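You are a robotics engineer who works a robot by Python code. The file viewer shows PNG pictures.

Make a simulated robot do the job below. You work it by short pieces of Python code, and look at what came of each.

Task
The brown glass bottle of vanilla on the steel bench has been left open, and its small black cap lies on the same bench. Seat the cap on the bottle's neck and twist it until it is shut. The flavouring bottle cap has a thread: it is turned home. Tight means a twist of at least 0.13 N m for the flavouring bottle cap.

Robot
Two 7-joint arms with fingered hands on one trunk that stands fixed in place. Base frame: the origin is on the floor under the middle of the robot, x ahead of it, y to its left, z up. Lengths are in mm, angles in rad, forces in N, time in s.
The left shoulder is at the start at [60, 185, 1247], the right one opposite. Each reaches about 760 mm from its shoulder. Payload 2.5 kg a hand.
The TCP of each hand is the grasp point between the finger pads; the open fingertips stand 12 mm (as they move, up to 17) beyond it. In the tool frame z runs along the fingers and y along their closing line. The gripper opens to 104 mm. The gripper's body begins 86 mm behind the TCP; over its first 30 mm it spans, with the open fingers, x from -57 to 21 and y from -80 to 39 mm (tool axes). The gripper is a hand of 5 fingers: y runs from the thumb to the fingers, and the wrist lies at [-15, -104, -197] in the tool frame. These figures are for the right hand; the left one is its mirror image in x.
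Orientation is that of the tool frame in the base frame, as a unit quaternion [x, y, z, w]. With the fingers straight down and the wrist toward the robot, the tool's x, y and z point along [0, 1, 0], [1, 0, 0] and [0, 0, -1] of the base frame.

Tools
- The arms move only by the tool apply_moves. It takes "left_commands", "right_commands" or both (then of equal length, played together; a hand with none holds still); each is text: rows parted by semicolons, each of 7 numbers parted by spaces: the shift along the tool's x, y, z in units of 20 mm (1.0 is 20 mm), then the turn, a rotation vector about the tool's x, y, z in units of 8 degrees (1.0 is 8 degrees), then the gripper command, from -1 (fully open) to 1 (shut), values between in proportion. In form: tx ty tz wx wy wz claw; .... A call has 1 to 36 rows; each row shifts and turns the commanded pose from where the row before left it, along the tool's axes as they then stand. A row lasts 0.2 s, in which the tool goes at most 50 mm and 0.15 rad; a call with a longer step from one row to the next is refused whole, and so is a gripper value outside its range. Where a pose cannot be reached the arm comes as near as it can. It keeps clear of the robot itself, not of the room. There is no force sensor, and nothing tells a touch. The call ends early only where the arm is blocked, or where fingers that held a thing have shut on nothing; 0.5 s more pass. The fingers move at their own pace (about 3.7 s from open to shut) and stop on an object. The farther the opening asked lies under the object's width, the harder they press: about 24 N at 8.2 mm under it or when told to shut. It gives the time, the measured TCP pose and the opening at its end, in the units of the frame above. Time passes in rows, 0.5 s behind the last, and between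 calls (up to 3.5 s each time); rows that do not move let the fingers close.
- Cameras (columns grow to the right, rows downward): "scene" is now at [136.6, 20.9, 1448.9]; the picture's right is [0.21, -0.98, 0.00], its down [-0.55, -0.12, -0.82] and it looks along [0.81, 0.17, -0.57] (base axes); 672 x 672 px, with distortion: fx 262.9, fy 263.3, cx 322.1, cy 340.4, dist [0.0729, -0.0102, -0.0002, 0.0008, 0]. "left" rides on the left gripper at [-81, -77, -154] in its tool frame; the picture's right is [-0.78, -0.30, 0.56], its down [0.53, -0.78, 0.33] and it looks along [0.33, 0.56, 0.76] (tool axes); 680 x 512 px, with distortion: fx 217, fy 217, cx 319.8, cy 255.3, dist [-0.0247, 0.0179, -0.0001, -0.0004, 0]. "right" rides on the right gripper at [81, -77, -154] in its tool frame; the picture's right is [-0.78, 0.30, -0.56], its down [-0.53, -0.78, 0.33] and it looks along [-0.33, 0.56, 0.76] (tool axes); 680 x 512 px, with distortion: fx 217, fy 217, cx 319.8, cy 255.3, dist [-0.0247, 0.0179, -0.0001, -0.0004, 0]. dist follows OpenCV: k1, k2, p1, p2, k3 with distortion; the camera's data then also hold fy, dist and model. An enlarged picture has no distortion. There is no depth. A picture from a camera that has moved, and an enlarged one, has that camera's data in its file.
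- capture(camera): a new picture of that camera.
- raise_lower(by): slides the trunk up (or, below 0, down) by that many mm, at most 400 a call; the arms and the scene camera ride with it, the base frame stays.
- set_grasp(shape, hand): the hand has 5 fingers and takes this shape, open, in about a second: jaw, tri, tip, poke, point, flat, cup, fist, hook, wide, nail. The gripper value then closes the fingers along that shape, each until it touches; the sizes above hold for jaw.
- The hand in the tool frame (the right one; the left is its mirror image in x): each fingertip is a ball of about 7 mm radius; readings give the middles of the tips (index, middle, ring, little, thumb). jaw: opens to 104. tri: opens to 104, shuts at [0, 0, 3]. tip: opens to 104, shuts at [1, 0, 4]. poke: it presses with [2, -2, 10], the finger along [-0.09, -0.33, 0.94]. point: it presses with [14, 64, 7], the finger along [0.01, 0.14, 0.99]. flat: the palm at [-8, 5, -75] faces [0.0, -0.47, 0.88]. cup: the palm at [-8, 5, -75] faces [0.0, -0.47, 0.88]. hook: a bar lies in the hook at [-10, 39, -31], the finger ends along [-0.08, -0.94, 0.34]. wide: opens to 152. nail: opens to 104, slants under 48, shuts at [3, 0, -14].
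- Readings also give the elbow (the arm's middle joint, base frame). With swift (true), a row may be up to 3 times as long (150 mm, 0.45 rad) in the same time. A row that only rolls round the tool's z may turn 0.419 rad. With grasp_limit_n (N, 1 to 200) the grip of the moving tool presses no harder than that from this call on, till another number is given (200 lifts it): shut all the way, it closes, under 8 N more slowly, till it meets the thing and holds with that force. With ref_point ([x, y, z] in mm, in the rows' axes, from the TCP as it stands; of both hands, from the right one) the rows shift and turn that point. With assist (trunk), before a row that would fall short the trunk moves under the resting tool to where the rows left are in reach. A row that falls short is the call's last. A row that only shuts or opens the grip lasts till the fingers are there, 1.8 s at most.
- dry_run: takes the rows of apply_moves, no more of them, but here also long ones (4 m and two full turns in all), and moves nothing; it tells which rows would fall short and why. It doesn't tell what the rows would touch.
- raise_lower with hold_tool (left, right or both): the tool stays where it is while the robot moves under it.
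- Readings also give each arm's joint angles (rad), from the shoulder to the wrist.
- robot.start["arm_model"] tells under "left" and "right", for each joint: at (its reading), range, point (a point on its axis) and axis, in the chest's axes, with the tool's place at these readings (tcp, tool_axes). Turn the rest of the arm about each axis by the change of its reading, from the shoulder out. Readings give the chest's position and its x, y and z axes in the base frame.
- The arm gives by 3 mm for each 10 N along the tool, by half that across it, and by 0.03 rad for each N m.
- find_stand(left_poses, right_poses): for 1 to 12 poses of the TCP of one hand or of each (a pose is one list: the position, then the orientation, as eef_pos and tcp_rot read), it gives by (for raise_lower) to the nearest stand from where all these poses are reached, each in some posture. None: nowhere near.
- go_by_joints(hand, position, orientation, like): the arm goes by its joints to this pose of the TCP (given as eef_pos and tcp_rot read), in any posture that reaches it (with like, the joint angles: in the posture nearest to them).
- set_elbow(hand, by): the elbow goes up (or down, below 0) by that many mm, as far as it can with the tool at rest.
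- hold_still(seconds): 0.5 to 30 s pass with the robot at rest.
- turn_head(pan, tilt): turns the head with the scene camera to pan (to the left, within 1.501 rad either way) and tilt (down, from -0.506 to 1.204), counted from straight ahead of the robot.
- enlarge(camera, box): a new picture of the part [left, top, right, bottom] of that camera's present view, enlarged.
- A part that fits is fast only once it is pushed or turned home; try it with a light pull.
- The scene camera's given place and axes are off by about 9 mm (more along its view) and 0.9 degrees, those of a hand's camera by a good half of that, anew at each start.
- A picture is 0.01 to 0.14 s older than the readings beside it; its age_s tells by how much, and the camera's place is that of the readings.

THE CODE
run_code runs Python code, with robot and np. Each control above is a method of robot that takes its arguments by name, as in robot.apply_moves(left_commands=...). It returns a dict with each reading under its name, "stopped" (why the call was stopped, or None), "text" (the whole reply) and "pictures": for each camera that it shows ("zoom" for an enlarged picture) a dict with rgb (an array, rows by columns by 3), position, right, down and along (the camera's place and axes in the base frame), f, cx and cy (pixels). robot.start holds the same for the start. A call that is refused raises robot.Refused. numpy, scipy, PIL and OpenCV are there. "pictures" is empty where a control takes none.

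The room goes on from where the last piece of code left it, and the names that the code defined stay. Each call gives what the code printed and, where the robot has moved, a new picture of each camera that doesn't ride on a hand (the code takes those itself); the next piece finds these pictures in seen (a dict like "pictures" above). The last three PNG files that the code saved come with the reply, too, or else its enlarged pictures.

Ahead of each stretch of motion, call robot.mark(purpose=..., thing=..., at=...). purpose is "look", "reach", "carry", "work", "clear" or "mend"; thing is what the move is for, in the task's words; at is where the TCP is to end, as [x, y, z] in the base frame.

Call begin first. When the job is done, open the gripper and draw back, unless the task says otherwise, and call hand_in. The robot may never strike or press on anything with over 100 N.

Request:
begin()

```text
The code runs in /workdir/runs/start0.
clock: 0.0
left_eef_pos: [432.2, 249.0, 1166.0]
left_tcp_rot: [0.707, 0.708, -0.001, 0.0]
left_gripper_width: 103.5
left_shape: jaw
left_fingertips: [[-5.5, 57.6, 3.1], [11.1, 58.5, 3.3], [27.5, 59.9, 0.2], [42.9, 57.0, -18.4], [-0.3, -59.3, 2.1]]
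left_joint angles: [1.161, 1.11, -0.588, 2.082, 1.21, -1.742, 0.726]
left_elbow: [184.3, 421.3, 1211.1]
right_eef_pos: [461.3, -183.0, 1162.2]
right_tcp_rot: [0.707, 0.707, 0.0, 0.0]
right_gripper_width: 103.4
right_shape: jaw
right_fingertips: [[6.2, 58.5, 2.7], [-11.6, 59.7, 4.4], [-28.1, 58.7, 0.5], [-42.2, 56.5, -18.5], [0.1, -59.6, 1.5]]
right_joint angles: [1.285, 0.843, -0.754, 2.009, -2.082, 1.822, -2.288]
right_elbow: [243.3, -377.2, 1207.7]
trunk travel left (down, up): [-642.0, 298.0]
chest position: [0.7, 0.0, 1247.3]
chest axes: [[1.0, 0.0, 0.0], [0.0, 1.0, 0.0], [0.0, 0.0, 1.0]]
head pan, tilt: [0.213, 0.604]
at 0 s; pictures: scene
```

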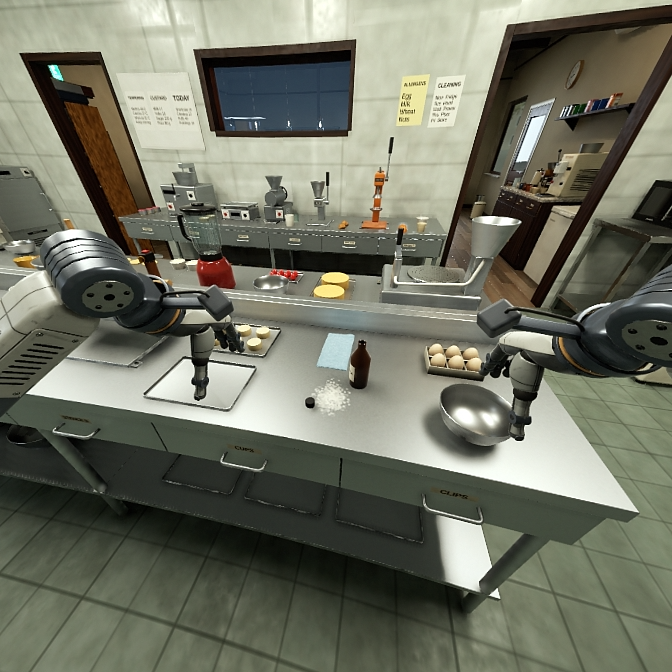

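```python
from PIL import Image
import json
print(robot.start.keys())
print(robot.start['arm_model'])
p=robot.start['pictures']['scene']; print({k:v for k,v in p.items() if k!='rgb'})
z=robot.enlarge(camera='scene',box=[280,320,392,432]); zp=z['pictures']['zoom']; print({k:v for k,v in zp.items() if k!='rgb'}, zp['rgb'].shape)
Image.fromarray(zp['rgb']).save('z.png')
L=robot.capture(camera='left')['pictures']['left']; R_=robot.capture(camera='right')['pictures']['right']
Image.fromarray(L['rgb']).save('l.png');Image.fromarray(R_['rgb']).save('r.png')
print({k:v for k,v in L.items() if k!='rgb'});print({k:v for k,v in R_.items() if k!='rgb'})
```

```text
dict_keys(['stopped', 'text', 'clock', 'left_eef_pos', 'left_tcp_rot', 'left_gripper_width', 'left_shape', 'left_fingertips', 'left_joint angles', 'left_elbow', 'right_eef_pos', 'right_tcp_rot', 'right_gripper_width', 'right_shape', 'right_fingertips', 'right_joint angles', 'right_elbow', 'trunk travel left (down, up)', 'chest position', 'chest axes', 'head pan, tilt', 'pictures', 'arm_model'])
{'left': {'at': [1.16099, 1.10933, -0.58748, 2.08235, 1.20934, -1.74236, 0.72518], 'range': [[-1.15192, 2.96706], [-0.40143, 2.56563], [-2.56563, 2.56563], [0.03491, 2.51327], [-2.86234, 2.86234], [-2.00713, 2.00713], [-3.00197, 3.00197]], 'point': [[60.0, 126.2, 0.0], [60.0, 185.0, 0.0], [93.1, 257.5, -14.4], [186.0, 421.8, -36.6], [241.3, 380.6, 14.1], [327.2, 265.1, 116.7], [360.3, 265.1, 72.8]], 'axis': [[0.0, -1.0, 0.0], [0.3984, 0.0, 0.9172], [-0.4084, -0.8954, 0.1774], [0.4628, -0.3706, -0.8053], [-0.4862, 0.6535, -0.5802], [-0.5297, -0.7484, -0.3991], [-0.6018, 0.0001, 0.7987]], 'slides': [False, False, False, False, False, False, False], 'tcp': [431.7, 250.1, -80.5], 'tool_axes': [[0.0, 1.0, -0.0001], [1.0, 0.0, -0.0001],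 [-0.0001, -0.0001, -1.0]]}, 'right': {'at': [1.28369, 0.8423, -0.75363, 2.00922, -2.08218, 1.8223, -2.28882], 'range': [[-1.15192, 2.96706], [-0.40143, 2.56563], [-2.56563, 2.56563], [0.03491, 2.51327], [-2.86234, 2.86234], [-2.00713, 2.00713], [-3.00197, 3.00197]], 'point': [[60.0, -126.2, 0.0], [60.0, -185.0, 0.0], [111.7, -245.4, -15.3], [246.3, -377.4, -39.8], [293.7, -326.3, 9.9], [357.2, -197.4, 112.9], [390.3, -197.4, 69.0]], 'axis': [[0.0, -1.0, 0.0], [-0.2831, 0.0, -0.9591], [0.6385, -0.7462, -0.1885], [-0.3281, -0.4854, 0.8104], [0.3593, 0.7292, 0.5823], [-0.6013, 0.6581, -0.4531], [0.6018, -0.0001, -0.7987]], 'slides': [False, False, False, False, False, False, False], 'tcp': [461.7, -182.4, -84.4], 'tool_axes': [[0.0003, 1.0, 0.0001], [1.0, -0.0003, 0.0], [0.0, 0.0001, -1.0]]}}
{'position': array([ 136.6,   20.9, 1448.9]), 'right': array([ 0.2113, -0.9774,  0.    ]), 'down': array([-0.5544, -0.1199, -0.8235]), 'along': array([ 0.805 ,  0.174 , -0.5673]), 'f': 262.9, 'cx': 322.1, 'cy': 340.4, 'fy': 263.3, 'dist': array([ 0.0729, -0.0102, -0.0002,  0.0008,  0.    ]), 'model': 'radial', 'age_s': 0.11}
{'position': array([ 136.6,   20.9, 1448.9]), 'right': array([ 0.2113, -0.9774,  0.    ]), 'down': array([-0.5544, -0.1199, -0.8235]), 'along': array([ 0.805 ,  0.174 , -0.5673]), 'f': 1584.8, 'cx': 253.3, 'cy': 123.8, 'age_s': 0.11} (672, 672, 3)
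{'position': array([ 354.2,  169.8, 1320.5]), 'right': array([-0.2964, -0.7765, -0.5561]), 'down': array([-0.7765,  0.5349, -0.333 ]), 'along': array([ 0.556 ,  0.3331, -0.7615]), 'f': 217.0, 'cx': 319.8, 'cy': 255.3, 'fy': 217.0, 'dist': array([-0.0247,  0.0179, -0.0001, -0.0004,  0.    ]), 'model': 'radial', 'age_s': 0.124}
{'position': array([ 385.3, -102.6, 1316.7]), 'right': array([ 0.2963, -0.7755,  0.5575]), 'down': array([-0.7767, -0.5353, -0.3318]), 'along': array([ 0.5558, -0.3347, -0.7609]), 'f': 217.0, 'cx': 319.8, 'cy': 255.3, 'fy': 217.0, 'dist': array([-0.0247,  0.0179, -0.0001, -0.0004,  0.    ]), 'model': 'radial', 'age_s': 0.106}
at 0 s; pictures: z.png, l.png, r.png
```

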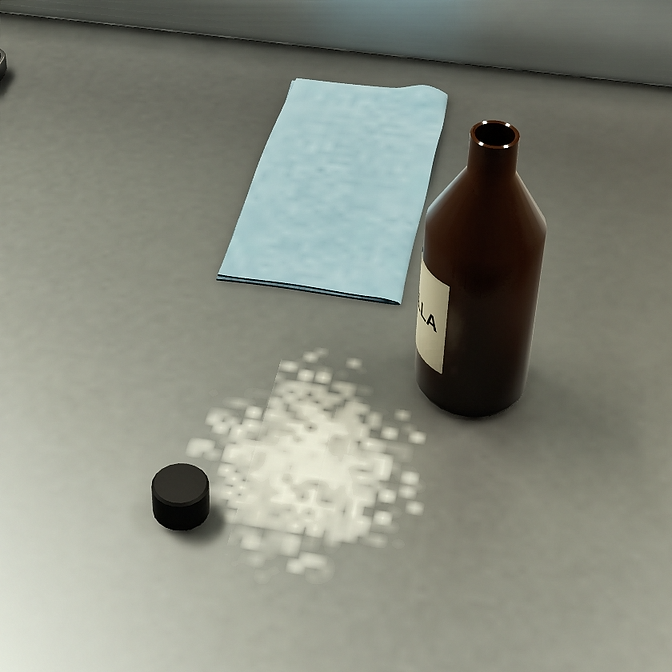

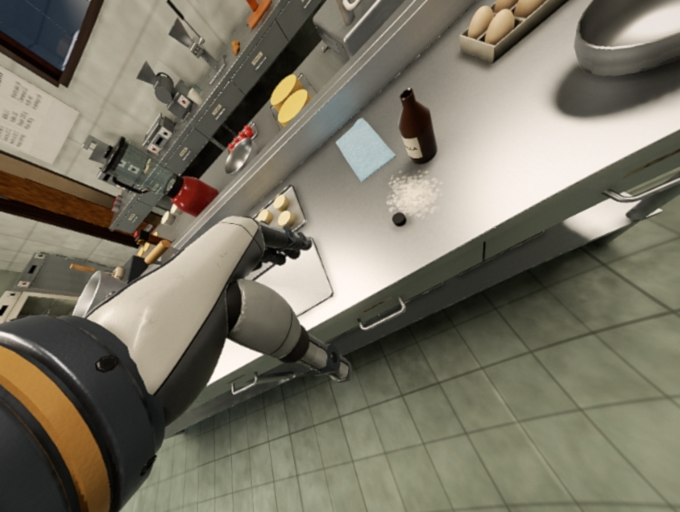

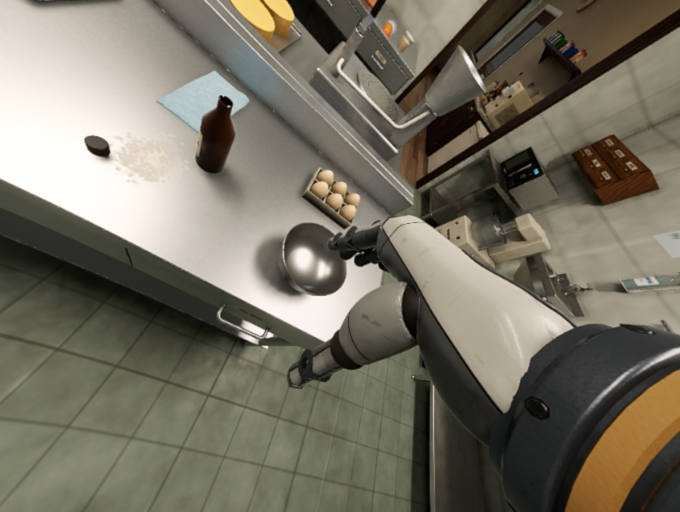

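```python
def zoom(cam,box,name=None):
    z=robot.enlarge(camera=cam,box=box)['pictures']['zoom']
    if name: Image.fromarray(z['rgb']).save(name)
    return z
def info(p): return {k:(np.round(v,4).tolist() if hasattr(v,'shape') else v) for k,v in p.items() if k!='rgb'}
zs=zp
zl=zoom('left',[340,80,490,230],'zl.png'); zr=zoom('right',[80,60,250,190],'zr.png')
print(info(zl),zl['rgb'].shape);print(info(zr),zr['rgb'].shape)
```

```text
{'position': [354.2, 169.8, 1320.5], 'right': [-0.2964, -0.7765, -0.5561], 'down': [-0.7765, 0.5349, -0.333], 'along': [0.556, 0.3331, -0.7615], 'f': 735.2, 'cx': 14.6, 'cy': 598.9, 'age_s': 0.124} (513, 680, 3)
{'position': [385.3, -102.6, 1316.7], 'right': [0.2963, -0.7755, 0.5575], 'down': [-0.7767, -0.5353, -0.3318], 'along': [0.5558, -0.3347, -0.7609], 'f': 847.9, 'cx': 945.5, 'cy': 768.3, 'age_s': 0.106} (513, 680, 3)
at 0 s; pictures: zl.png, zr.png
```

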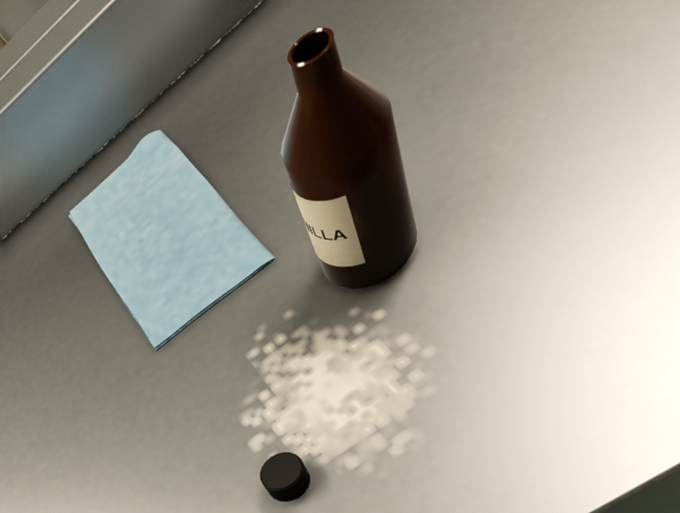

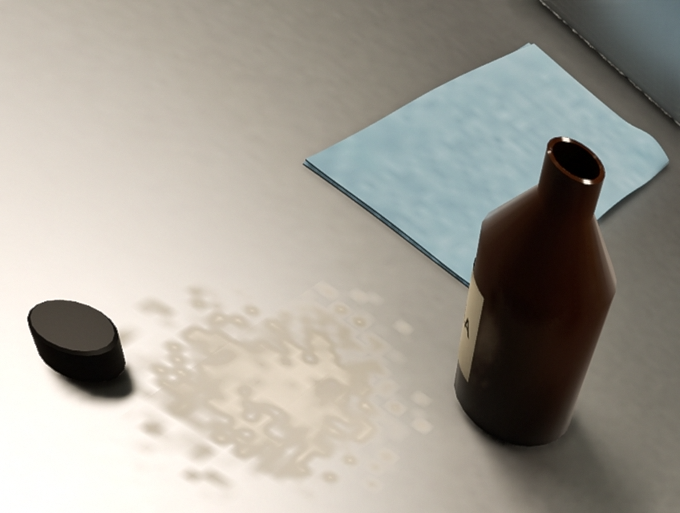

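```python
def ray(p,u,v):
    d=p['along']+p['right']*(u-p['cx'])/p['f']+p['down']*(v-p['cy'])/p.get('fy',p['f'])
    return np.array(p['position'],float),d/np.linalg.norm(d)
def tri(rs):
    A=np.zeros((3,3));b=np.zeros(3)
    for o,d in rs:
        M=np.eye(3)-np.outer(d,d);A+=M;b+=M@o
    x=np.linalg.solve(A,b)
    return np.round(x,1),[round(float(np.linalg.norm(np.cross(x-o,d))),1) for o,d in rs]
def proj(p,X):
    d=np.array(X,float)-p['position']; z=d@p['along']
    return np.stack([p['cx']+p['f']*(d@p['right'])/z,p['cy']+p.get('fy',p['f'])*(d@p['down'])/z],-1)
pts={'mouth':[(495,134),(311,47),(575.5,161)],'cap':[(180.5,484),(282,471),(72,326)],'clothNL':[(217,277),(155,348),(304,162)],'clothFL':[(294,79),(69,215),(531,43)]}
for k,v in pts.items():
    rs=[ray(p,*uv) for p,uv in zip([zs,zl,zr],v)]
    print(k,tri(rs),tri(rs[1:]),tri(rs[:2]),tri(rs[::2]))
```

```text
mouth (array([ 723.8,   33.4, 1050.6]), [6.1, 3.5, 2.7]) (array([ 724.7,   31. , 1052.5]), [0.4, 0.4]) (array([ 707.4,   37.1, 1061.2]), [3.6, 3.6]) (array([ 744.6,   38.9, 1033.9]), [2.1, 2.1])
cap (array([610.6, 153.3, 917.9]), [3.6, 3.3, 0.6]) (array([609.9, 151. , 921.1]), [1.2, 1.2]) (array([607.1, 153.1, 922.7]), [3.3, 3.3]) (array([615.1, 157.9, 909.5]), [0.0, 0.0])
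clothNL (array([769.7, 173.6, 905.8]), [5.3, 4.3, 1.0]) (array([768.2, 170.9, 910.3]), [1.2, 1.2]) (array([758.1, 172.5, 916. ]), [4.5, 4.5]) (array([780.9, 180.7, 892.7]), [1.7, 1.7])
clothFL (array([963.7, 169.6, 910.1]), [5.9, 3.0, 3.0]) (array([963.2, 167.4, 913.4]), [0.4, 0.4]) (array([935.8, 167.7, 926.9]), [3.6, 3.6]) (array([982.7, 176.9, 895.9]), [3.6, 3.6])
at 0 s; pictures: none, as the robot has not moved
```

```python
import cv2
from scipy.spatial.transform import Rotation as Rot, Slerp
from scipy.optimize import least_squares
S0=robot.start['pictures']['scene']
def rayd(p,u,v):
    if 'dist' in p:
        K=np.array([[p['f'],0,p['cx']],[0,p['fy'],p['cy']],[0,0,1]])
        x,y=cv2.undistortPointsIter(np.array([[[u,v]]],float),K,np.array(p['dist']),None,None,(3,100,1e-9))[0,0]
        d=p['along']+p['right']*x+p['down']*y
        return np.array(p['position'],float),d/np.linalg.norm(d)
    return ray(p,u,v)
def onz(p,u,v,z):
    o,d=rayd(p,u,v); return np.round(o+d*(z-o[2])/d[2],1)
print('edge',[onz(S0,*uv,903) for uv in [(150,417),(340,451),(636,513)]], onz(L,483,227,903),onz(R_,130,232,903))
a=zoom('scene',[420,330,560,470],'a.png'); b=zoom('left',[540,0,680,105],'b.png'); c=zoom('right',[250,155,400,305],'c.png')
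```

```text
edge [array([487.8, 540.3, 903. ]), array([490.4,  56.1, 903. ]), array([ 497.6, -476. ,  903. ])] [512.9  50.1 903. ] [514.1  35.7 903. ]
at 0 s; pictures: a.png, b.png, c.png
```

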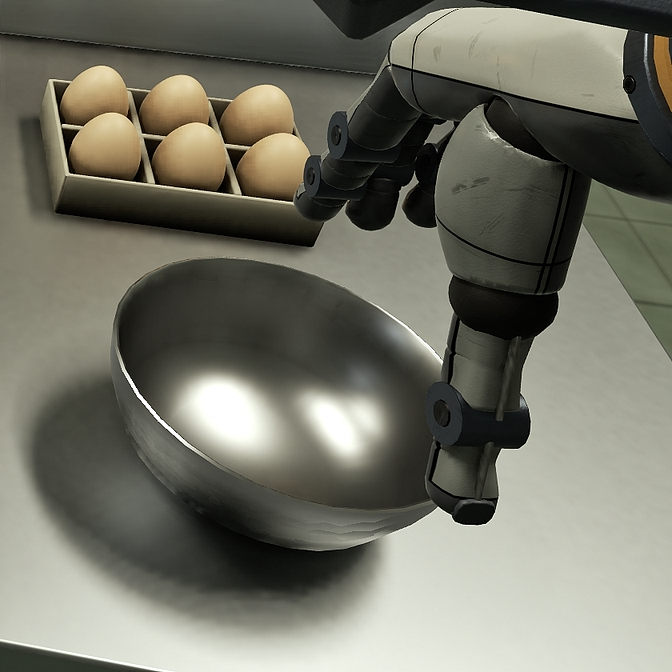

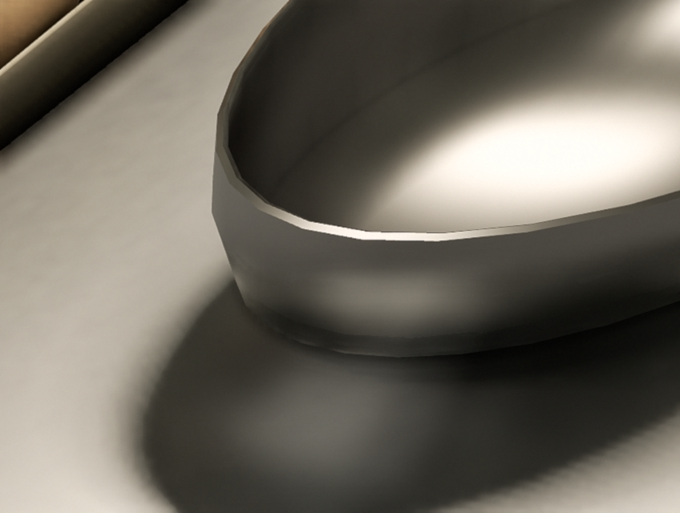

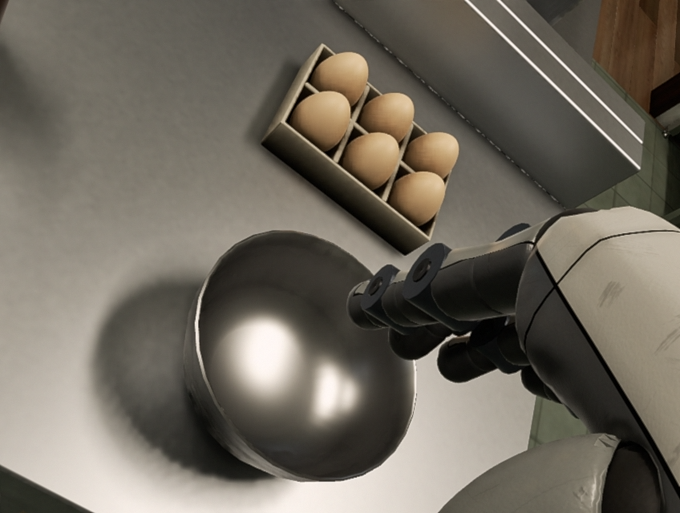

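```python
for zz in (960,975,990):
    print(zz,[onz(a,*uv,zz)[:2].tolist() for uv in [(114,330),(160,420),(220,258),(340,508)]])
    print(zz,[onz(c,*uv,zz)[:2].tolist() for uv in [(196,330),(270,231),(416,380),(330,481)]])
    print(zz,[onz(b,*uv,zz)[:2].tolist() for uv in [(220,140),(400,240),(670,195)]])
print('edge',onz(a,0,641,905),onz(a,140,671,905),onz(c,0,466,905),onz(c,90,511,905),onz(zl,590,512,905),onz(zl,679,465,905))
print('egg',tri([ray(a,55,211),ray(c,261,144)]))
AM=robot.start['arm_model']
def fk(hand,q,chz):
    m=AM[hand]; T=np.eye(4); pts=[]
    for i in range(7):
        ax=np.array(m['axis'][i]);ax/=np.linalg.norm(ax);pt=np.array(m['point'][i])
        pts.append(T[:3,:3]@pt+T[:3,3])
        Rm=Rot.from_rotvec(ax*(q[i]-m['at'][i])).as_matrix()
        A=np.eye(4);A[:3,:3]=Rm;A[:3,3]=pt-Rm@pt;T=T@A
    off=np.array([0.7,0,chz])
    return T[:3,:3]@np.array(m['tcp'])+T[:3,3]+off, T[:3,:3]@np.array(m['tool_axes']).T, np.array(pts)+off
def ik(hand,P,Rm,chz,q0,w=0.5):
    rg=np.array(AM[hand]['range']); q0=np.clip(q0,rg[:,0]+.021,rg[:,1]-.021)
    def f(q):
        p,r,_=fk(hand,q,chz)
        return np.r_[p-P,200*Rot.from_matrix(r@Rm.T).as_rotvec(),w*(q-q0)]
    s=least_squares(f,q0,bounds=(rg[:,0]+.02,rg[:,1]-.02))
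    return s.x,np.linalg.norm(s.fun[:6])
Rdown=np.array([[0,1,0],[1,0,0],[0,0,-1.]]).T
def Rz(d): return Rot.from_euler('z',d,degrees=True).as_matrix()
def Rside(psi,pitch):
    ps,pi=np.radians([psi,pitch])
    z=np.array([np.cos(ps)*np.cos(pi),np.sin(ps)*np.cos(pi),-np.sin(pi)]); y=np.array([np.sin(ps),-np.cos(ps),0])
    return np.stack([np.cross(y,z),y,z],1)
np.set_printoptions(precision=2,suppress=True,linewidth=170)
for chz in (1247,1170):
  for B in ([560,60],[560,20]):
    print(chz,B)
    for sgn in (1,-1):
        q=np.array(AM['left']['at'])
        for yaw in range(0,140,20):
            q,e=ik('left',np.r_[B,1058],Rz(sgn*yaw)@Rdown,chz,q)
            print('  ',sgn*yaw,q,round(e,1))
            if e>3:break
```

```text
960 [[647.3, -164.5], [592.0, -177.5], [714.4, -227.9], [557.5, -246.6]]
960 [[603.3, -183.5], [696.2, -197.1], [665.6, -335.0], [566.2, -296.1]]
960 [[691.3, -200.3], [617.3, -185.6], [579.8, -211.8]]
975 [[631.6, -158.8], [578.0, -171.5], [696.6, -220.3], [544.6, -238.4]]
975 [[594.1, -180.1], [683.1, -193.2], [653.8, -325.2], [558.6, -288.0]]
975 [[677.2, -184.9], [606.4, -170.8], [570.4, -195.9]]
990 [[616.0, -153.2], [564.0, -165.4], [678.9, -212.7], [531.7, -230.2]]
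990 [[584.9, -176.7], [670.0, -189.2], [642.1, -315.4], [551.0, -279.8]]
990 [[663.2, -169.5], [595.4, -156.0], [561.0, -180.1]]
edge [ 498.1 -109.1  905. ] [ 496.5 -167.8  905. ] [ 501.  -135.8  905. ] [ 501.9 -189.1  905. ] [503.5  48.5 905. ] [502.5   8.9 905. ]
egg (array([ 874.2, -184.7,  845.1]), [1.5, 1.5])
1247 [560, 60]
   0 [ 1.22  0.38 -1.03  1.53  0.67 -1.55  0.89] 0.0
   20 [ 1.24  0.27 -1.05  1.46  0.53 -1.75  1.2 ] 0.0
   40 [ 1.27  0.13 -1.06  1.29  0.44 -1.92  1.46] 0.0
   60 [ 1.4   0.02 -1.2   1.03  0.58 -1.99  1.78] 0.0
   80 [ 1.5  -0.17 -1.3   0.6   0.71 -1.99  1.98] 0.0
   100 [ 1.58 -0.36 -1.4   0.15  0.87 -1.93  2.13] 14.6
   0 [ 1.22  0.38 -1.03  1.53  0.67 -1.55  0.89] 0.0
   -20 [ 1.2   0.45 -0.98  1.51  0.87 -1.38  0.5 ] 0.0
   -40 [ 1.19  0.46 -0.92  1.4   1.1  -1.31  0.04] 0.0
   -60 [ 1.22  0.4  -0.86  1.19  1.31 -1.36 -0.45] 0.0
   -80 [ 1.3   0.29 -0.83  0.88  1.45 -1.5  -0.94] 0.0
   -100 [ 1.54  0.01 -0.84  0.15  1.48 -1.66 -1.59] 0.9
   -120 [ 1.55 -0.01 -1.02  0.15  1.63 -1.77 -1.87] 23.5
1247 [560, 20]
   0 [ 1.25  0.26 -1.07  1.46  0.64 -1.56  0.94] 0.0
   20 [ 1.27  0.15 -1.09  1.36  0.52 -1.75  1.24] 0.0
   40 [ 1.31  0.   -1.09  1.16  0.44 -1.9   1.5 ] 0.0
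   60 [ 1.37 -0.16 -1.07  0.84  0.39 -1.98  1.72] 0.0
   80 [ 1.59 -0.38 -1.55  0.28  0.97 -1.85  1.96] 4.1
   0 [ 1.25  0.26 -1.07  1.46  0.64 -1.56  0.94] 0.0
   -20 [ 1.23  0.34 -1.02  1.46  0.82 -1.39  0.57] 0.0
   -40 [ 1.22  0.36 -0.96  1.36  1.05 -1.3   0.11] 0.0
   -60 [ 1.24  0.31 -0.9   1.16  1.27 -1.33 -0.39] 0.0
   -80 [ 1.32  0.2  -0.85  0.85  1.43 -1.46 -0.89] 0.0
   -100 [ 1.54 -0.06 -0.86  0.15  1.5  -1.61 -1.53] 3.1
1170 [560, 60]
   0 [ 1.39  0.35 -0.98  1.48  0.79 -1.68  0.85] 0.0
   20 [ 1.43  0.24 -1.03  1.4   0.66 -1.85  1.16] 0.0
   40 [ 1.49  0.13 -1.09  1.23  0.62 -1.99  1.44] 0.0
   60 [ 1.68  0.02 -1.39  0.96  0.91 -1.99  1.79] 0.0
   80 [ 1.75 -0.22 -1.57  0.47  1.08 -1.99  1.91] 0.0
   100 [ 1.79 -0.36 -2.06  0.15  1.59 -1.99  2.08] 19.2
   0 [ 1.39  0.35 -0.98  1.48  0.79 -1.68  0.85] 0.0
   -20 [ 1.36  0.41 -0.92  1.46  0.96 -1.53  0.48] 0.0
   -40 [ 1.35  0.41 -0.85  1.34  1.15 -1.47  0.04] 0.0
   -60 [ 1.38  0.36 -0.8   1.13  1.33 -1.51 -0.42] 0.0
   -80 [ 1.46  0.24 -0.77  0.8   1.45 -1.63 -0.89] 0.0
   -100 [ 1.68  0.01 -0.84  0.15  1.52 -1.76 -1.5 ] 5.5
1170 [560, 20]
   0 [ 1.42  0.23 -1.02  1.4   0.76 -1.68  0.9 ] 0.0
   20 [ 1.46  0.12 -1.06  1.3   0.64 -1.84  1.2 ] 0.0
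   40 [ 1.5  -0.02 -1.08  1.1   0.56 -1.98  1.45] 0.0
   60 [ 1.66 -0.15 -1.31  0.76  0.79 -1.99  1.74] 0.0
   80 [ 1.75 -0.38 -1.57  0.26  1.06 -1.94  1.88] 8.5
   0 [ 1.42  0.23 -1.02  1.4   0.76 -1.68  0.9 ] 0.0
   -20 [ 1.39  0.3  -0.96  1.4   0.92 -1.53  0.54] 0.0
   -40 [ 1.38  0.31 -0.89  1.3   1.11 -1.45  0.11] 0.0
   -60 [ 1.4   0.26 -0.83  1.1   1.29 -1.48 -0.36] 0.0
   -80 [ 1.48  0.15 -0.79  0.76  1.42 -1.59 -0.85] 0.0
   -100 [ 1.68 -0.06 -0.86  0.15  1.54 -1.71 -1.44] 7.7
at 0 s; pictures: none, as the robot has not moved
```

```python
st=robot.start
def pose(hand,s=None):
    s=s or st
    return np.array(s[hand+'_eef_pos'],float),Rot.from_quat(s[hand+'_tcp_rot']).as_matrix()
def interp(P0,R0,P1,R1,n):
    sl=Slerp([0,1],Rot.from_matrix([R0,R1]))
    return [(P0+(np.array(P1)-P0)*t,sl(t).as_matrix()) for t in np.arange(1,n+1)/n]
P0,R0=pose('right')
for chz in (1247,1190,1150):
  for psi,pitch in [(45,15),(55,15),(55,25),(65,15),(65,25)]:
    Rg=Rside(psi,pitch); G=np.array([724,31,975.])+Rg[:,2]*5
    q=np.array(AM['right']['at']); pre=G-Rside(psi,0)[:,2]*70
    out=[]
    for seg in (interp(P0,R0,pre,Rg,12),interp(pre,Rg,G,Rg,3),interp(G,Rg,[552,62,975],Rg,5)):
        for P,Rm in seg: q,e=ik('right',P,Rm,chz,q)
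        pts=fk('right',q,chz)[2]
        out.append((q.copy(),round(e,1),pts[3].round(),pts[5].round()))
    print(chz,psi,pitch)
    for o in out: print('    ',*o)
```

```text
1247 45 15
     [ 0.55 -0.38  0.26  1.01 -2.84  0.19 -2.5 ] 2.5 [ 209.  -89. 1041.] [ 467.  -81. 1008.]
     [ 1.02 -0.3   0.03  0.15 -2.47 -0.24 -2.54] 4.5 [ 291. -106. 1128.] [ 513.  -31. 1014.]
     [ 0.05 -0.38 -0.17  1.38 -2.23 -0.06 -2.98] 36.0 [ 93. -81. 999.] [342. -15. 963.]
1247 55 15
     [ 0.66  0.06 -0.43  0.91 -2.84  0.15 -1.73] 0.0 [ 241. -192. 1045.] [ 489. -122. 1010.]
     [ 1.04 -0.19 -0.53  0.15 -2.76 -0.16 -1.72] 6.9 [ 297. -124. 1129.] [ 524.  -64. 1015.]
     [ 0.08 -0.38 -0.11  1.54 -2.84  0.35 -2.4 ] 8.5 [ 99. -83. 999.] [ 357.  -46. 1004.]
1247 55 25
     [ 0.66 -0.3   0.27  0.99 -2.84  0.48 -2.6 ] 1.4 [ 234. -110. 1053.] [ 495. -116. 1041.]
     [ 1.09 -0.27  0.39  0.16 -2.57  0.05 -2.93] 0.3 [ 301. -119. 1142.] [ 534.  -57. 1043.]
     [ 0.11 -0.38 -0.07  1.57 -2.84  0.51 -2.5 ] 29.5 [ 108.  -83. 1001.] [ 368.  -60. 1018.]
1247 65 15
     [ 0.79  0.09 -0.43  0.7  -1.57  0.27 -2.98] 5.4 [ 265. -202. 1070.] [ 516. -157. 1016.]
     [ 0.95 -0.08 -0.5   0.43 -1.57  0.14 -2.98] 22.2 [ 290. -153. 1106.] [ 531.  -89. 1032.]
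     [ 0.15 -0.28 -0.13  1.53 -2.63  0.49 -2.51] 0.0 [ 118. -109.  993.] [ 375.  -70. 1012.]
1247 65 25
     [ 0.88  0.19 -0.73  0.76 -2.05  0.26 -2.31] 0.0 [ 276. -222. 1088.] [ 523. -152. 1043.]
     [ 1.08 -0.12 -0.6   0.23 -1.57  0.17 -2.98] 9.8 [ 304. -141. 1137.] [ 543.  -86. 1048.]
     [ 0.17 -0.38 -0.04  1.59 -2.84  0.68 -2.54] 5.8 [ 123.  -84. 1004.] [ 381.  -67. 1040.]
1190 45 15
     [ 1.73  0.02 -2.55  1.23 -2.84  0.84  0.62] 29.9 [ 330. -180. 1215.] [ 468.  -48. 1037.]
     [ 1.49 -0.16 -2.55  0.65 -2.84  0.57  0.56] 11.8 [ 323. -131. 1153.] [ 518.  -18. 1021.]
     [ 1.81 -0.15 -2.55  1.7  -2.84  1.34  0.83] 8.4 [ 323. -135. 1236.] [ 339.    8. 1018.]
1190 55 15
     [ 0.64  0.01 -0.28  1.13 -2.84  0.38 -1.85] 0.0 [ 237. -183.  985.] [ 489. -122. 1010.]
     [ 0.89 -0.22 -0.1   0.63 -2.84  0.18 -2.1 ] 0.0 [ 278. -125. 1040.] [ 530.  -64. 1010.]
     [ 0.11 -0.38 -0.11  1.69 -2.84  0.51 -2.37] 21.4 [108. -82. 944.] [363. -59. 993.]
1190 55 25
     [ 0.77  0.16 -0.52  1.14 -2.84  0.56 -1.66] 8.2 [ 259. -217. 1009.] [ 500. -124. 1044.]
     [ 1.37  0.06 -1.82  0.65 -2.84  0.32 -0.37] 6.1 [ 325. -182. 1130.] [ 539.  -57. 1049.]
     [ 1.94 -0.06 -2.55  1.76 -2.84  1.06  0.65] 14.3 [ 318. -157. 1271.] [ 358.  -14. 1057.]
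1190 65 15
     [ 0.84  0.22 -0.63  0.91 -1.97  0.26 -2.33] 0.0 [ 270. -233. 1025.] [ 520. -160. 1010.]
     [ 1.03 -0.08 -0.46  0.43 -1.57  0.22 -2.98] 1.5 [ 300. -155. 1067.] [ 548.  -96. 1012.]
     [ 0.18 -0.29 -0.16  1.7  -2.83  0.66 -2.28] 0.0 [ 127. -106.  940.] [ 375.  -70. 1012.]
1190 65 25
     [ 0.88  0.23 -0.64  0.98 -2.36  0.45 -2.02] 0.0 [ 276. -235. 1034.] [ 523. -152. 1043.]
     [ 1.08 -0.03 -0.68  0.51 -2.23  0.29 -2.19] 0.0 [ 306. -165. 1077.] [ 553.  -89. 1043.]
     [ 0.23 -0.38 -0.05  1.71 -2.84  0.85 -2.48] 17.0 [137. -84. 951.] [ 386.  -79. 1030.]
1150 45 15
     [ 1.84  0.06 -2.55  1.32 -2.84  0.83  0.63] 22.8 [ 326. -189. 1205.] [ 467.  -56. 1031.]
     [ 1.63 -0.11 -2.55  0.82 -2.84  0.6   0.59] 5.9 [ 328. -144. 1151.] [ 516.  -23. 1016.]
     [ 1.93 -0.11 -2.54  1.79 -2.84  1.31  0.84] 0.0 [ 316. -143. 1229.] [ 341.   -2. 1012.]
1150 55 15
     [ 0.64 -0.15 -0.02  1.23 -2.84  0.57 -2.13] 0.1 [ 237. -143.  949.] [ 490. -122. 1010.]
     [ 0.91 -0.38  0.34  0.77 -2.84  0.36 -2.54] 4.2 [ 272.  -91. 1009.] [ 531.  -68. 1006.]
     [ 0.16 -0.38 -0.11  1.77 -2.84  0.63 -2.34] 30.1 [119. -83. 906.] [367. -68. 986.]
1150 55 25
     [ 1.05  0.39 -1.06  1.24 -2.84  0.61 -1.06] 4.0 [ 288. -272. 1031.] [ 498. -118. 1046.]
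     [ 1.37  0.14 -1.62  0.81 -2.83  0.43 -0.57] 0.0 [ 325. -203. 1095.] [ 535.  -57. 1043.]
     [ 2.06 -0.03 -2.55  1.83 -2.84  1.01  0.67] 6.5 [ 306. -165. 1262.] [ 359.  -22. 1050.]
1150 65 15
     [ 0.85  0.24 -0.57  1.04 -2.22  0.38 -2.08] 0.0 [ 272. -238.  989.] [ 520. -160. 1010.]
     [ 1.04  0.02 -0.65  0.64 -2.09  0.24 -2.24] 0.0 [ 302. -177. 1027.] [ 549.  -97. 1010.]
     [ 0.22 -0.38 -0.09  1.78 -2.84  0.8  -2.35] 4.3 [135. -83. 911.] [ 377.  -74. 1008.]
1150 65 25
     [ 0.92  0.25 -0.61  1.07 -2.42  0.56 -1.93] 0.0 [ 281. -240. 1002.] [ 523. -152. 1043.]
     [ 1.09  0.01 -0.65  0.68 -2.44  0.43 -1.98] 0.0 [ 307. -176. 1038.] [ 553.  -89. 1043.]
     [ 0.75  0.39 -0.87  1.79 -2.84  0.89 -1.26] 18.3 [ 245. -273.  972.] [ 395.  -77. 1057.]
at 0 s; pictures: none, as the robot has not moved
```

```python
def ikm(hand,P,Rm,chz,q0):
    rg=np.array(AM[hand]['range']); q0=np.clip(q0,rg[:,0]+.021,rg[:,1]-.021)
    def f(q):
        p,r,_=fk(hand,q,chz)
        m=np.minimum(q-rg[:,0],rg[:,1]-q)
        return np.r_[p-P,200*Rot.from_matrix(r@Rm.T).as_rotvec(),2*np.exp(-m/0.25)]
    s=least_squares(f,q0,bounds=(rg[:,0]+.02,rg[:,1]-.02))
    q=s.x
    return q,np.linalg.norm(s.fun[:6]),np.minimum(q-rg[:,0],rg[:,1]-q).min()
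qs=np.array([0.7,0.1,-0.5,1.2,-2.3,0.5,-2.1])
for chz in (1200,1170):
 for B in ([724,31],[552,55],[552,20]):
  for pitch in (12,20):
   for psi in (60,70,80,90):
    Rg=Rside(psi,pitch)
    q,e,m=ikm('right',np.r_[B,975.],Rg,chz,qs); pts=fk('right',q,chz)[2]
    print(chz,B,pitch,psi,q,round(e,1),round(m,2),pts[3].round(),pts[5].round())
```

```text
1200 [724, 31] 12 60 [ 1.17  0.05 -1.55  0.49 -1.37 -0.2  -2.08] 0.0 0.45 [ 310. -179. 1095.] [ 535.  -87. 1001.]
1200 [724, 31] 12 70 [ 0.98 -0.04 -0.43  0.5  -1.57  0.3  -2.98] 15.7 0.02 [ 295. -166. 1066.] [ 545. -111. 1016.]
1200 [724, 31] 12 80 [ 1.02 -0.01 -0.44  0.49 -1.57  0.46 -2.98] 33.9 0.02 [ 300. -175. 1074.] [ 553. -129. 1030.]
1200 [724, 31] 12 90 [ 1.05  0.02 -0.44  0.48 -1.57  0.59 -2.98] 54.5 0.02 [ 304. -182. 1082.] [ 559. -142. 1042.]
1200 [724, 31] 20 60 [ 0.96 -0.06 -0.5   0.6  -2.59  0.23 -1.98] 0.1 0.27 [ 291. -159. 1060.] [ 538.  -82. 1028.]
1200 [724, 31] 20 70 [ 1.09 -0.05 -0.53  0.37 -1.56  0.32 -2.98] 4.6 0.02 [ 307. -161. 1090.] [ 556. -110. 1032.]
1200 [724, 31] 20 80 [ 1.1  -0.01 -0.55  0.4  -1.57  0.46 -2.98] 24.4 0.02 [ 309. -172. 1093.] [ 561. -127. 1044.]
1200 [724, 31] 20 90 [ 1.12  0.02 -0.56  0.43 -1.57  0.58 -2.98] 46.4 0.02 [ 311. -181. 1096.] [ 565. -138. 1056.]
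1200 [552, 55] 12 60 [ 0.11 -0.35 -0.12  1.69 -2.84  0.53 -2.33] 0.2 0.02 [109. -90. 951.] [ 364.  -63. 1001.]
1200 [552, 55] 12 70 [ 0.24 -0.04 -0.29  1.63 -2.58  0.54 -2.21] 0.0 0.28 [ 144. -168.  943.] [ 387.  -94. 1001.]
1200 [552, 55] 12 80 [ 0.49  0.33 -0.66  1.52 -2.21  0.35 -2.09] 0.0 0.65 [ 196. -260.  978.] [ 415. -120. 1001.]
1200 [552, 55] 12 90 [ 0.59  0.35 -0.68  1.36 -1.56  0.45 -2.68] 0.0 0.32 [ 218. -265.  994.] [ 447. -141. 1001.]
1200 [552, 55] 20 60 [ 0.15 -0.38 -0.07  1.71 -2.84  0.68 -2.44] 15.0 0.02 [118. -83. 956.] [ 372.  -73. 1015.]
1200 [552, 55] 20 70 [ 0.27 -0.09 -0.26  1.69 -2.75  0.72 -2.17] 0.1 0.11 [ 150. -155.  946.] [ 389.  -88. 1028.]
1200 [552, 55] 20 80 [ 0.48  0.26 -0.57  1.58 -2.4   0.57 -2.05] 0.0 0.46 [ 197. -245.  974.] [ 416. -115. 1028.]
1200 [552, 55] 20 90 [ 1.11  0.58 -1.5   1.43 -1.58  0.05 -2.14] 0.0 0.86 [ 273. -317. 1095.] [ 448. -136. 1028.]
1200 [552, 20] 12 60 [ 0.11 -0.24 -0.11  1.74 -2.75  0.57 -2.3 ] 0.1 0.11 [ 110. -120.  942.] [ 363.  -98. 1001.]
1200 [552, 20] 12 70 [ 0.24  0.09 -0.29  1.67 -2.47  0.53 -2.19] 0.0 0.39 [ 144. -204.  943.] [ 387. -129. 1001.]
1200 [552, 20] 12 80 [ 0.55  0.5  -0.79  1.55 -2.06  0.24 -2.06] 0.0 0.8 [ 200. -303. 1000.] [ 415. -155. 1001.]
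1200 [552, 20] 12 90 [ 0.52  0.34 -0.5   1.38 -1.56  0.6  -2.77] 0.0 0.24 [ 203. -266.  985.] [ 447. -176. 1001.]
1200 [552, 20] 20 60 [ 0.15 -0.38  0.    1.78 -2.84  0.76 -2.46] 5.5 0.02 [117. -85. 955.] [ 368.  -98. 1024.]
1200 [552, 20] 20 70 [ 0.27  0.04 -0.26  1.72 -2.64  0.73 -2.15] 0.0 0.22 [ 151. -190.  945.] [ 389. -123. 1028.]
1200 [552, 20] 20 80 [ 0.5   0.41 -0.61  1.61 -2.27  0.52 -2.05] 0.0 0.59 [ 196. -283.  987.] [ 416. -150. 1028.]
1200 [552, 20] 20 90 [ 0.76  0.57 -0.95  1.45 -1.56  0.37 -2.49] 0.0 0.52 [ 232. -317. 1037.] [ 447. -171. 1028.]
1170 [724, 31] 12 60 [ 0.93 -0.04 -0.49  0.68 -2.41  0.16 -2.06] 0.0 0.36 [ 288. -165. 1024.] [ 535.  -87. 1001.]
1170 [724, 31] 12 70 [ 1.03 -0.04 -0.41  0.5  -1.57  0.34 -2.98] 5.9 0.02 [ 301. -167. 1046.] [ 553. -115. 1007.]
1170 [724, 31] 12 80 [ 1.07 -0.01 -0.41  0.47 -1.57  0.5  -2.98] 24.9 0.02 [ 306. -175. 1056.] [ 561. -133. 1021.]
1170 [724, 31] 12 90 [ 1.1   0.02 -0.42  0.46 -1.57  0.63 -2.98] 46.1 0.02 [ 310. -182. 1063.] [ 566. -146. 1033.]
1170 [724, 31] 20 60 [ 0.97 -0.01 -0.57  0.74 -2.71  0.33 -1.75] 0.1 0.15 [ 293. -171. 1032.] [ 538.  -82. 1028.]
1170 [724, 31] 20 70 [ 1.14  0.03 -0.83  0.48 -1.51  0.29 -2.71] 0.1 0.29 [ 312. -179. 1068.] [ 561. -112. 1028.]
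1170 [724, 31] 20 80 [ 1.16 -0.01 -0.53  0.38 -1.57  0.51 -2.98] 16.4 0.02 [ 315. -172. 1077.] [ 569. -131. 1038.]
1170 [724, 31] 20 90 [ 1.17  0.02 -0.54  0.41 -1.57  0.63 -2.98] 38.9 0.02 [ 316. -181. 1079.] [ 572. -142. 1049.]
1170 [552, 55] 12 60 [ 0.14 -0.38 -0.1   1.75 -2.84  0.63 -2.34] 5.5 0.02 [115. -83. 925.] [366. -68. 997.]
1170 [552, 55] 12 70 [ 0.27 -0.06 -0.27  1.71 -2.65  0.64 -2.14] 0.0 0.21 [ 150. -162.  915.] [ 387.  -94. 1001.]
1170 [552, 55] 12 80 [ 0.48  0.29 -0.58  1.6  -2.29  0.47 -2.03] 0.0 0.57 [ 197. -253.  946.] [ 415. -120. 1001.]
1170 [552, 55] 12 90 [ 0.74  0.47 -0.89  1.44 -1.56  0.34 -2.47] 0.0 0.53 [ 236. -294.  995.] [ 447. -141. 1001.]
1170 [552, 55] 20 60 [ 0.19 -0.38 -0.06  1.76 -2.84  0.76 -2.41] 21.1 0.02 [127. -83. 928.] [ 375.  -79. 1011.]
1170 [552, 55] 20 70 [ 0.32 -0.06 -0.3   1.75 -2.8   0.81 -2.06] 0.1 0.06 [ 163. -163.  920.] [ 389.  -88. 1028.]
1170 [552, 55] 20 80 [ 0.52  0.28 -0.57  1.65 -2.44  0.65 -1.95] 0.0 0.42 [ 206. -249.  951.] [ 416. -115. 1028.]
1170 [552, 55] 20 90 [ 1.07  0.6  -1.35  1.5  -1.86  0.18 -1.9 ] 0.0 1.0 [ 268. -322. 1063.] [ 448. -136. 1028.]
1170 [552, 20] 12 60 [ 0.14 -0.27 -0.1   1.82 -2.83  0.67 -2.24] 0.2 0.04 [ 118. -112.  916.] [ 364.  -98. 1001.]
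1170 [552, 20] 12 70 [ 0.27  0.06 -0.26  1.75 -2.54  0.64 -2.12] 0.0 0.32 [ 150. -197.  915.] [ 387. -129. 1001.]
1170 [552, 20] 12 80 [ 0.52  0.46 -0.65  1.62 -2.15  0.39 -2.02] 0.0 0.71 [ 198. -294.  963.] [ 415. -155. 1001.]
1170 [552, 20] 12 90 [ 0.6   0.45 -0.63  1.46 -1.56  0.52 -2.6 ] 0.0 0.41 [ 215. -292.  975.] [ 447. -176. 1001.]
1170 [552, 20] 20 60 [ 0.19 -0.38  0.01  1.84 -2.84  0.85 -2.44] 11.5 0.02 [127. -85. 927.] [ 370. -105. 1018.]
1170 [552, 20] 20 70 [ 0.32  0.07 -0.28  1.79 -2.69  0.81 -2.04] 0.0 0.18 [ 164. -198.  920.] [ 389. -123. 1028.]
1170 [552, 20] 20 80 [ 0.54  0.42 -0.59  1.68 -2.31  0.6  -1.96] 0.0 0.55 [ 203. -285.  963.] [ 416. -150. 1028.]
1170 [552, 20] 20 90 [ 0.95  0.66 -1.16  1.52 -1.56  0.28 -2.29] 0.0 0.71 [ 247. -337. 1046.] [ 448. -171. 1028.]
at 0 s; pictures: none, as the robot has not moved
```

```python
def show(s):
    print('t',s['clock'],'stopped',s['stopped'],'chest',s['chest position'])
    for h in ('left','right'):
        P,Rm=pose(h,s)
        print(h,P,'w',s[h+'_gripper_width'],'q',s[h+'_joint angles'],'elbow',s[h+'_elbow'])
        print('   tips',s[h+'_fingertips'])
        if h in CMD: print('   meas-cmd',P-CMD[h][0],np.degrees(Rot.from_matrix(Rm@CMD[h][1].T).as_rotvec()))
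CMD={h:(pose(h)[0],Rdown.copy()) for h in ('left','right')}
GR={'left':-1.,'right':-1.}
def rows(hand,path,g):
    P,Rm=CMD[hand]; out=[]
    gs=g if hasattr(g,'__len__') else [g]*len(path)
    for (P1,R1),gg in zip(path,gs):
        t=Rm.T@(P1-P)/20; w=np.degrees(Rot.from_matrix(Rm.T@R1).as_rotvec())/8
        out.append(' '.join('%.5f'%v for v in np.r_[t,w,gg])); P,Rm=P1,R1
    return '; '.join(out)
def ease(n):
    t=np.arange(1,n+1)/n
    return 0.35*t+0.65*(3*t*t-2*t**3)
def bez(start,ctrl,R1,n,rot_end=1.0):
    P0,R0=start; C=[np.array(P0,float)]+[np.array(c,float) for c in ctrl]
    sl=Slerp([0,1],Rot.from_matrix([R0,R1])); out=[]
    for t in ease(n):
        c=C
        while len(c)>1: c=[(1-t)*c[i]+t*c[i+1] for i in range(len(c)-1)]
        out.append((c[0],sl(min(1,t/rot_end)).as_matrix()))
    return out
LOG=[]
def go(left=None,right=None,gl=None,gr=None,dry=False,**kw):
    global st
    args={}
    if left: args['left_commands']=rows('left',left,GR['left'] if gl is None else gl)
    if right: args['right_commands']=rows('right',right,GR['right'] if gr is None else gr)
    if dry:
        r=robot.dry_run(**args); print(r['text']); return r
    r=robot.apply_moves(**args,**kw); st=r
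    for h,p,g in (('left',left,gl),('right',right,gr)):
        if p:
            CMD[h]=p[-1]
            if g is not None: GR[h]=g[-1] if hasattr(g,'__len__') else g
    LOG.append((dict(CMD),{k:v for k,v in r.items() if k!='pictures'}))
    show(r); return r
def gw(w): return 1-w/52.
VIEWS={'s0':(zs,'scene',st),'l0':(zl,'left',st),'r0':(zr,'right',st),'a':(a,'scene',st),'c':(c,'right',st),'L0':(L,'left',st),'R0':(R_,'right',st),'S0':(S0,'scene',st)}
# extra still pictures for calibration
VIEWS['l0e']=(zoom('left',[445,0,565,90]),'left',st)
VIEWS['l0t']=(zoom('left',[200,60,380,240]),'left',st)
VIEWS['s0t']=(zoom('scene',[190,250,360,420]),'scene',st)
robot.mark(purpose='reach',thing='vanilla bottle and its cap',at=[724,31,975])
st=robot.raise_lower(by=-60); 
for h in CMD: CMD[h]=(CMD[h][0]+[0,0,-60],CMD[h][1])
show(st)
st=robot.set_grasp(shape='tri',hand='left'); show(st)
Rg=Rside(55,13); G=np.array([724,31,975.]); pre=G-Rg[:,2]*75
pr=bez(CMD['right'],[pre-Rg[:,2]*70+[0,0,40],pre],Rg,18)
pl=bez(CMD['left'],[[590,165,1080],[610,151,975]],Rdown,18)
go(pl,pr,gl=gw(50),dry=True)
```

```text
t 1.3 stopped None chest [0.6, -0.9, 1185.2]
left [ 431.9  249.2 1106.6] w 103.5 q [1.173, 1.11, -0.593, 2.079, 1.215, -1.744, 0.726] elbow [186.7, 422.4, 1151.6]
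   tips [[-5.5, 57.6, 3.1], [11.1, 58.5, 3.3], [27.5, 59.9, 0.2], [42.9, 57.0, -18.4], [-0.3, -59.3, 2.1]]
   meas-cmd [-0.3  0.2  0.6] [-0.08  0.08  0.08]
right [ 462.2 -182.6 1103. ] w 103.4 q [1.292, 0.841, -0.754, 2.005, -2.079, 1.826, -2.29] elbow [247.3, -376.1, 1147.2]
   tips [[6.2, 58.5, 2.7], [-11.6, 59.7, 4.4], [-28.1, 58.7, 0.5], [-42.2, 56.5, -18.5], [0.1, -59.6, 1.5]]
   meas-cmd [0.9 0.4 0.8] [0. 0. 0.]
t 2.2 stopped None chest [0.7, -0.9, 1185.3]
left [ 432.   250.9 1106. ] w 101.9 q [1.171, 1.11, -0.593, 2.08, 1.213, -1.744, 0.726] elbow [186.7, 422.4, 1151.6]
   tips [[-9.4, 58.2, 3.3], [8.7, 58.8, 4.4], [23.7, -6.9, -52.9], [35.4, -9.0, -56.9], [-0.3, -59.3, 2.1]]
   meas-cmd [-0.2  1.9  0. ] [-0.08  0.08  0.08]
right [ 463.  -182.2 1102.5] w 103.4 q [1.29, 0.841, -0.756, 2.005, -2.079, 1.824, -2.29] elbow [247.3, -376.1, 1147.2]
   tips [[6.2, 58.5, 2.7], [-11.6, 59.7, 4.4], [-28.1, 58.7, 0.5], [-42.2, 56.5, -18.5], [0.1, -59.6, 1.5]]
   meas-cmd [1.7 0.8 0.3] [0. 0. 0.]
every row is in reach
left fingertips at the last pose, as now bent (base frame): [[668.0, 143.0, 972.0], [669.0, 161.0, 971.0], [603.0, 177.0, 1028.0], [601.0, 188.0, 1032.0], [551.0, 152.0, 973.0]]
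right fingertips at the last pose, as now bent (base frame): [[733.0, -58.0, 997.0], [732.0, -61.0, 980.0], [727.0, -68.0, 965.0], [713.0, -84.0, 954.0], [635.0, 7.0, 992.0]]
at 2 s; pictures: scene, 010_zoom.png, 011_zoom.png, 012_zoom.png
```

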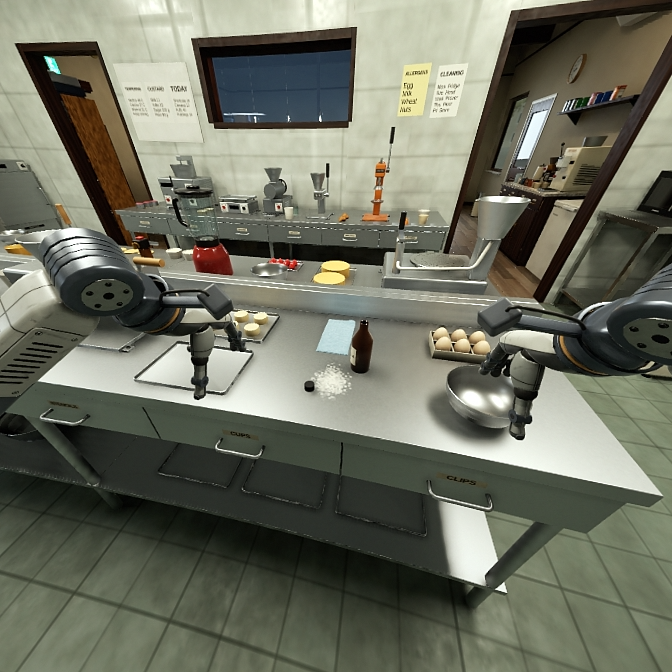

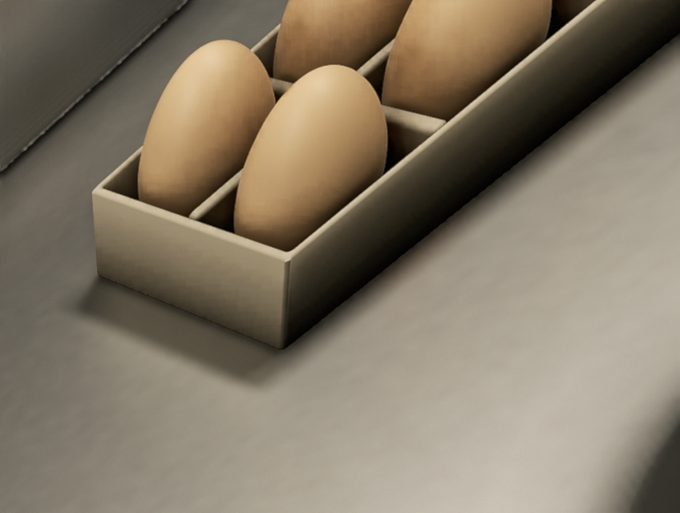

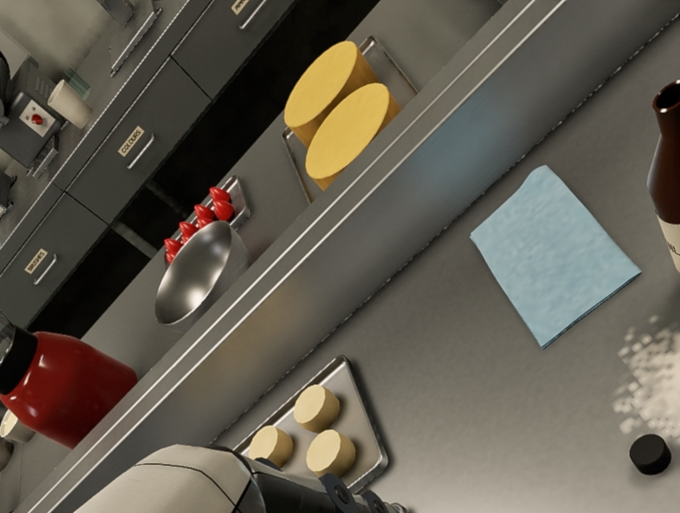

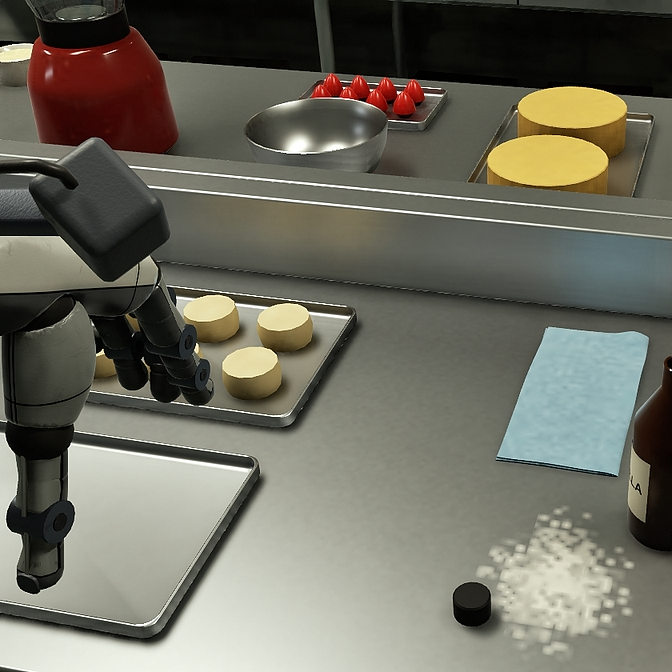

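```python
CMD['left']=(np.array([432.1,249.8,1106.3]),Rdown.copy()); CMD['right']=(np.array([462.2,-182.6,1102.6]),Rdown.copy())
pr=bez(CMD['right'],[pre-Rg[:,2]*70+[0,0,40],pre],Rg,16)
pl=bez(CMD['left'],[[590,165,1080],[610,151,968]],Rdown,16)
robot.mark(purpose='reach',thing='vanilla bottle (right hand) and black cap (left hand)',at=[724,31,975])
go(pl,pr,gl=gw(50))
def cap_(cam,name=None):
    p=robot.capture(camera=cam)['pictures'][cam]
    if name: Image.fromarray(p['rgb']).save(name)
    return p
VIEWS['L1']=(cap_('left','l.png'),'left',st); VIEWS['R1']=(cap_('right','r.png'),'right',st)
```

```text
t 5.8 stopped None chest [-0.0, 0.3, 1186.2]
left [608.9 150.7 967.4] w 49.4 q [1.157, 0.49, -0.93, 1.304, 0.719, -1.332, 0.611] elbow [289.8, 299.2, 1097.5]
   tips [[-9.5, 32.2, 4.1], [8.8, 32.5, 4.4], [25.4, -7.4, -54.9], [36.4, -7.6, -61.8], [0.6, -33.6, 3.4]]
   meas-cmd [-1.1 -0.3 -0.6] [0.   0.16 0.08]
right [680.7 -30.2 993.1] w 103.5 q [0.639, 0.077, -0.335, 1.213, -2.845, 0.408, -1.74] elbow [234.3, -199.7, 979.0]
   tips [[6.2, 58.5, 2.7], [-11.6, 59.7, 4.4], [-28.1, 58.7, 0.5], [-42.2, 56.5, -18.5], [0.1, -59.6, 1.5]]
   meas-cmd [-1.38 -1.34  1.23] [ 0.12 -0.02  0.2 ]
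at 6 s; pictures: scene, l.png, r.png
```

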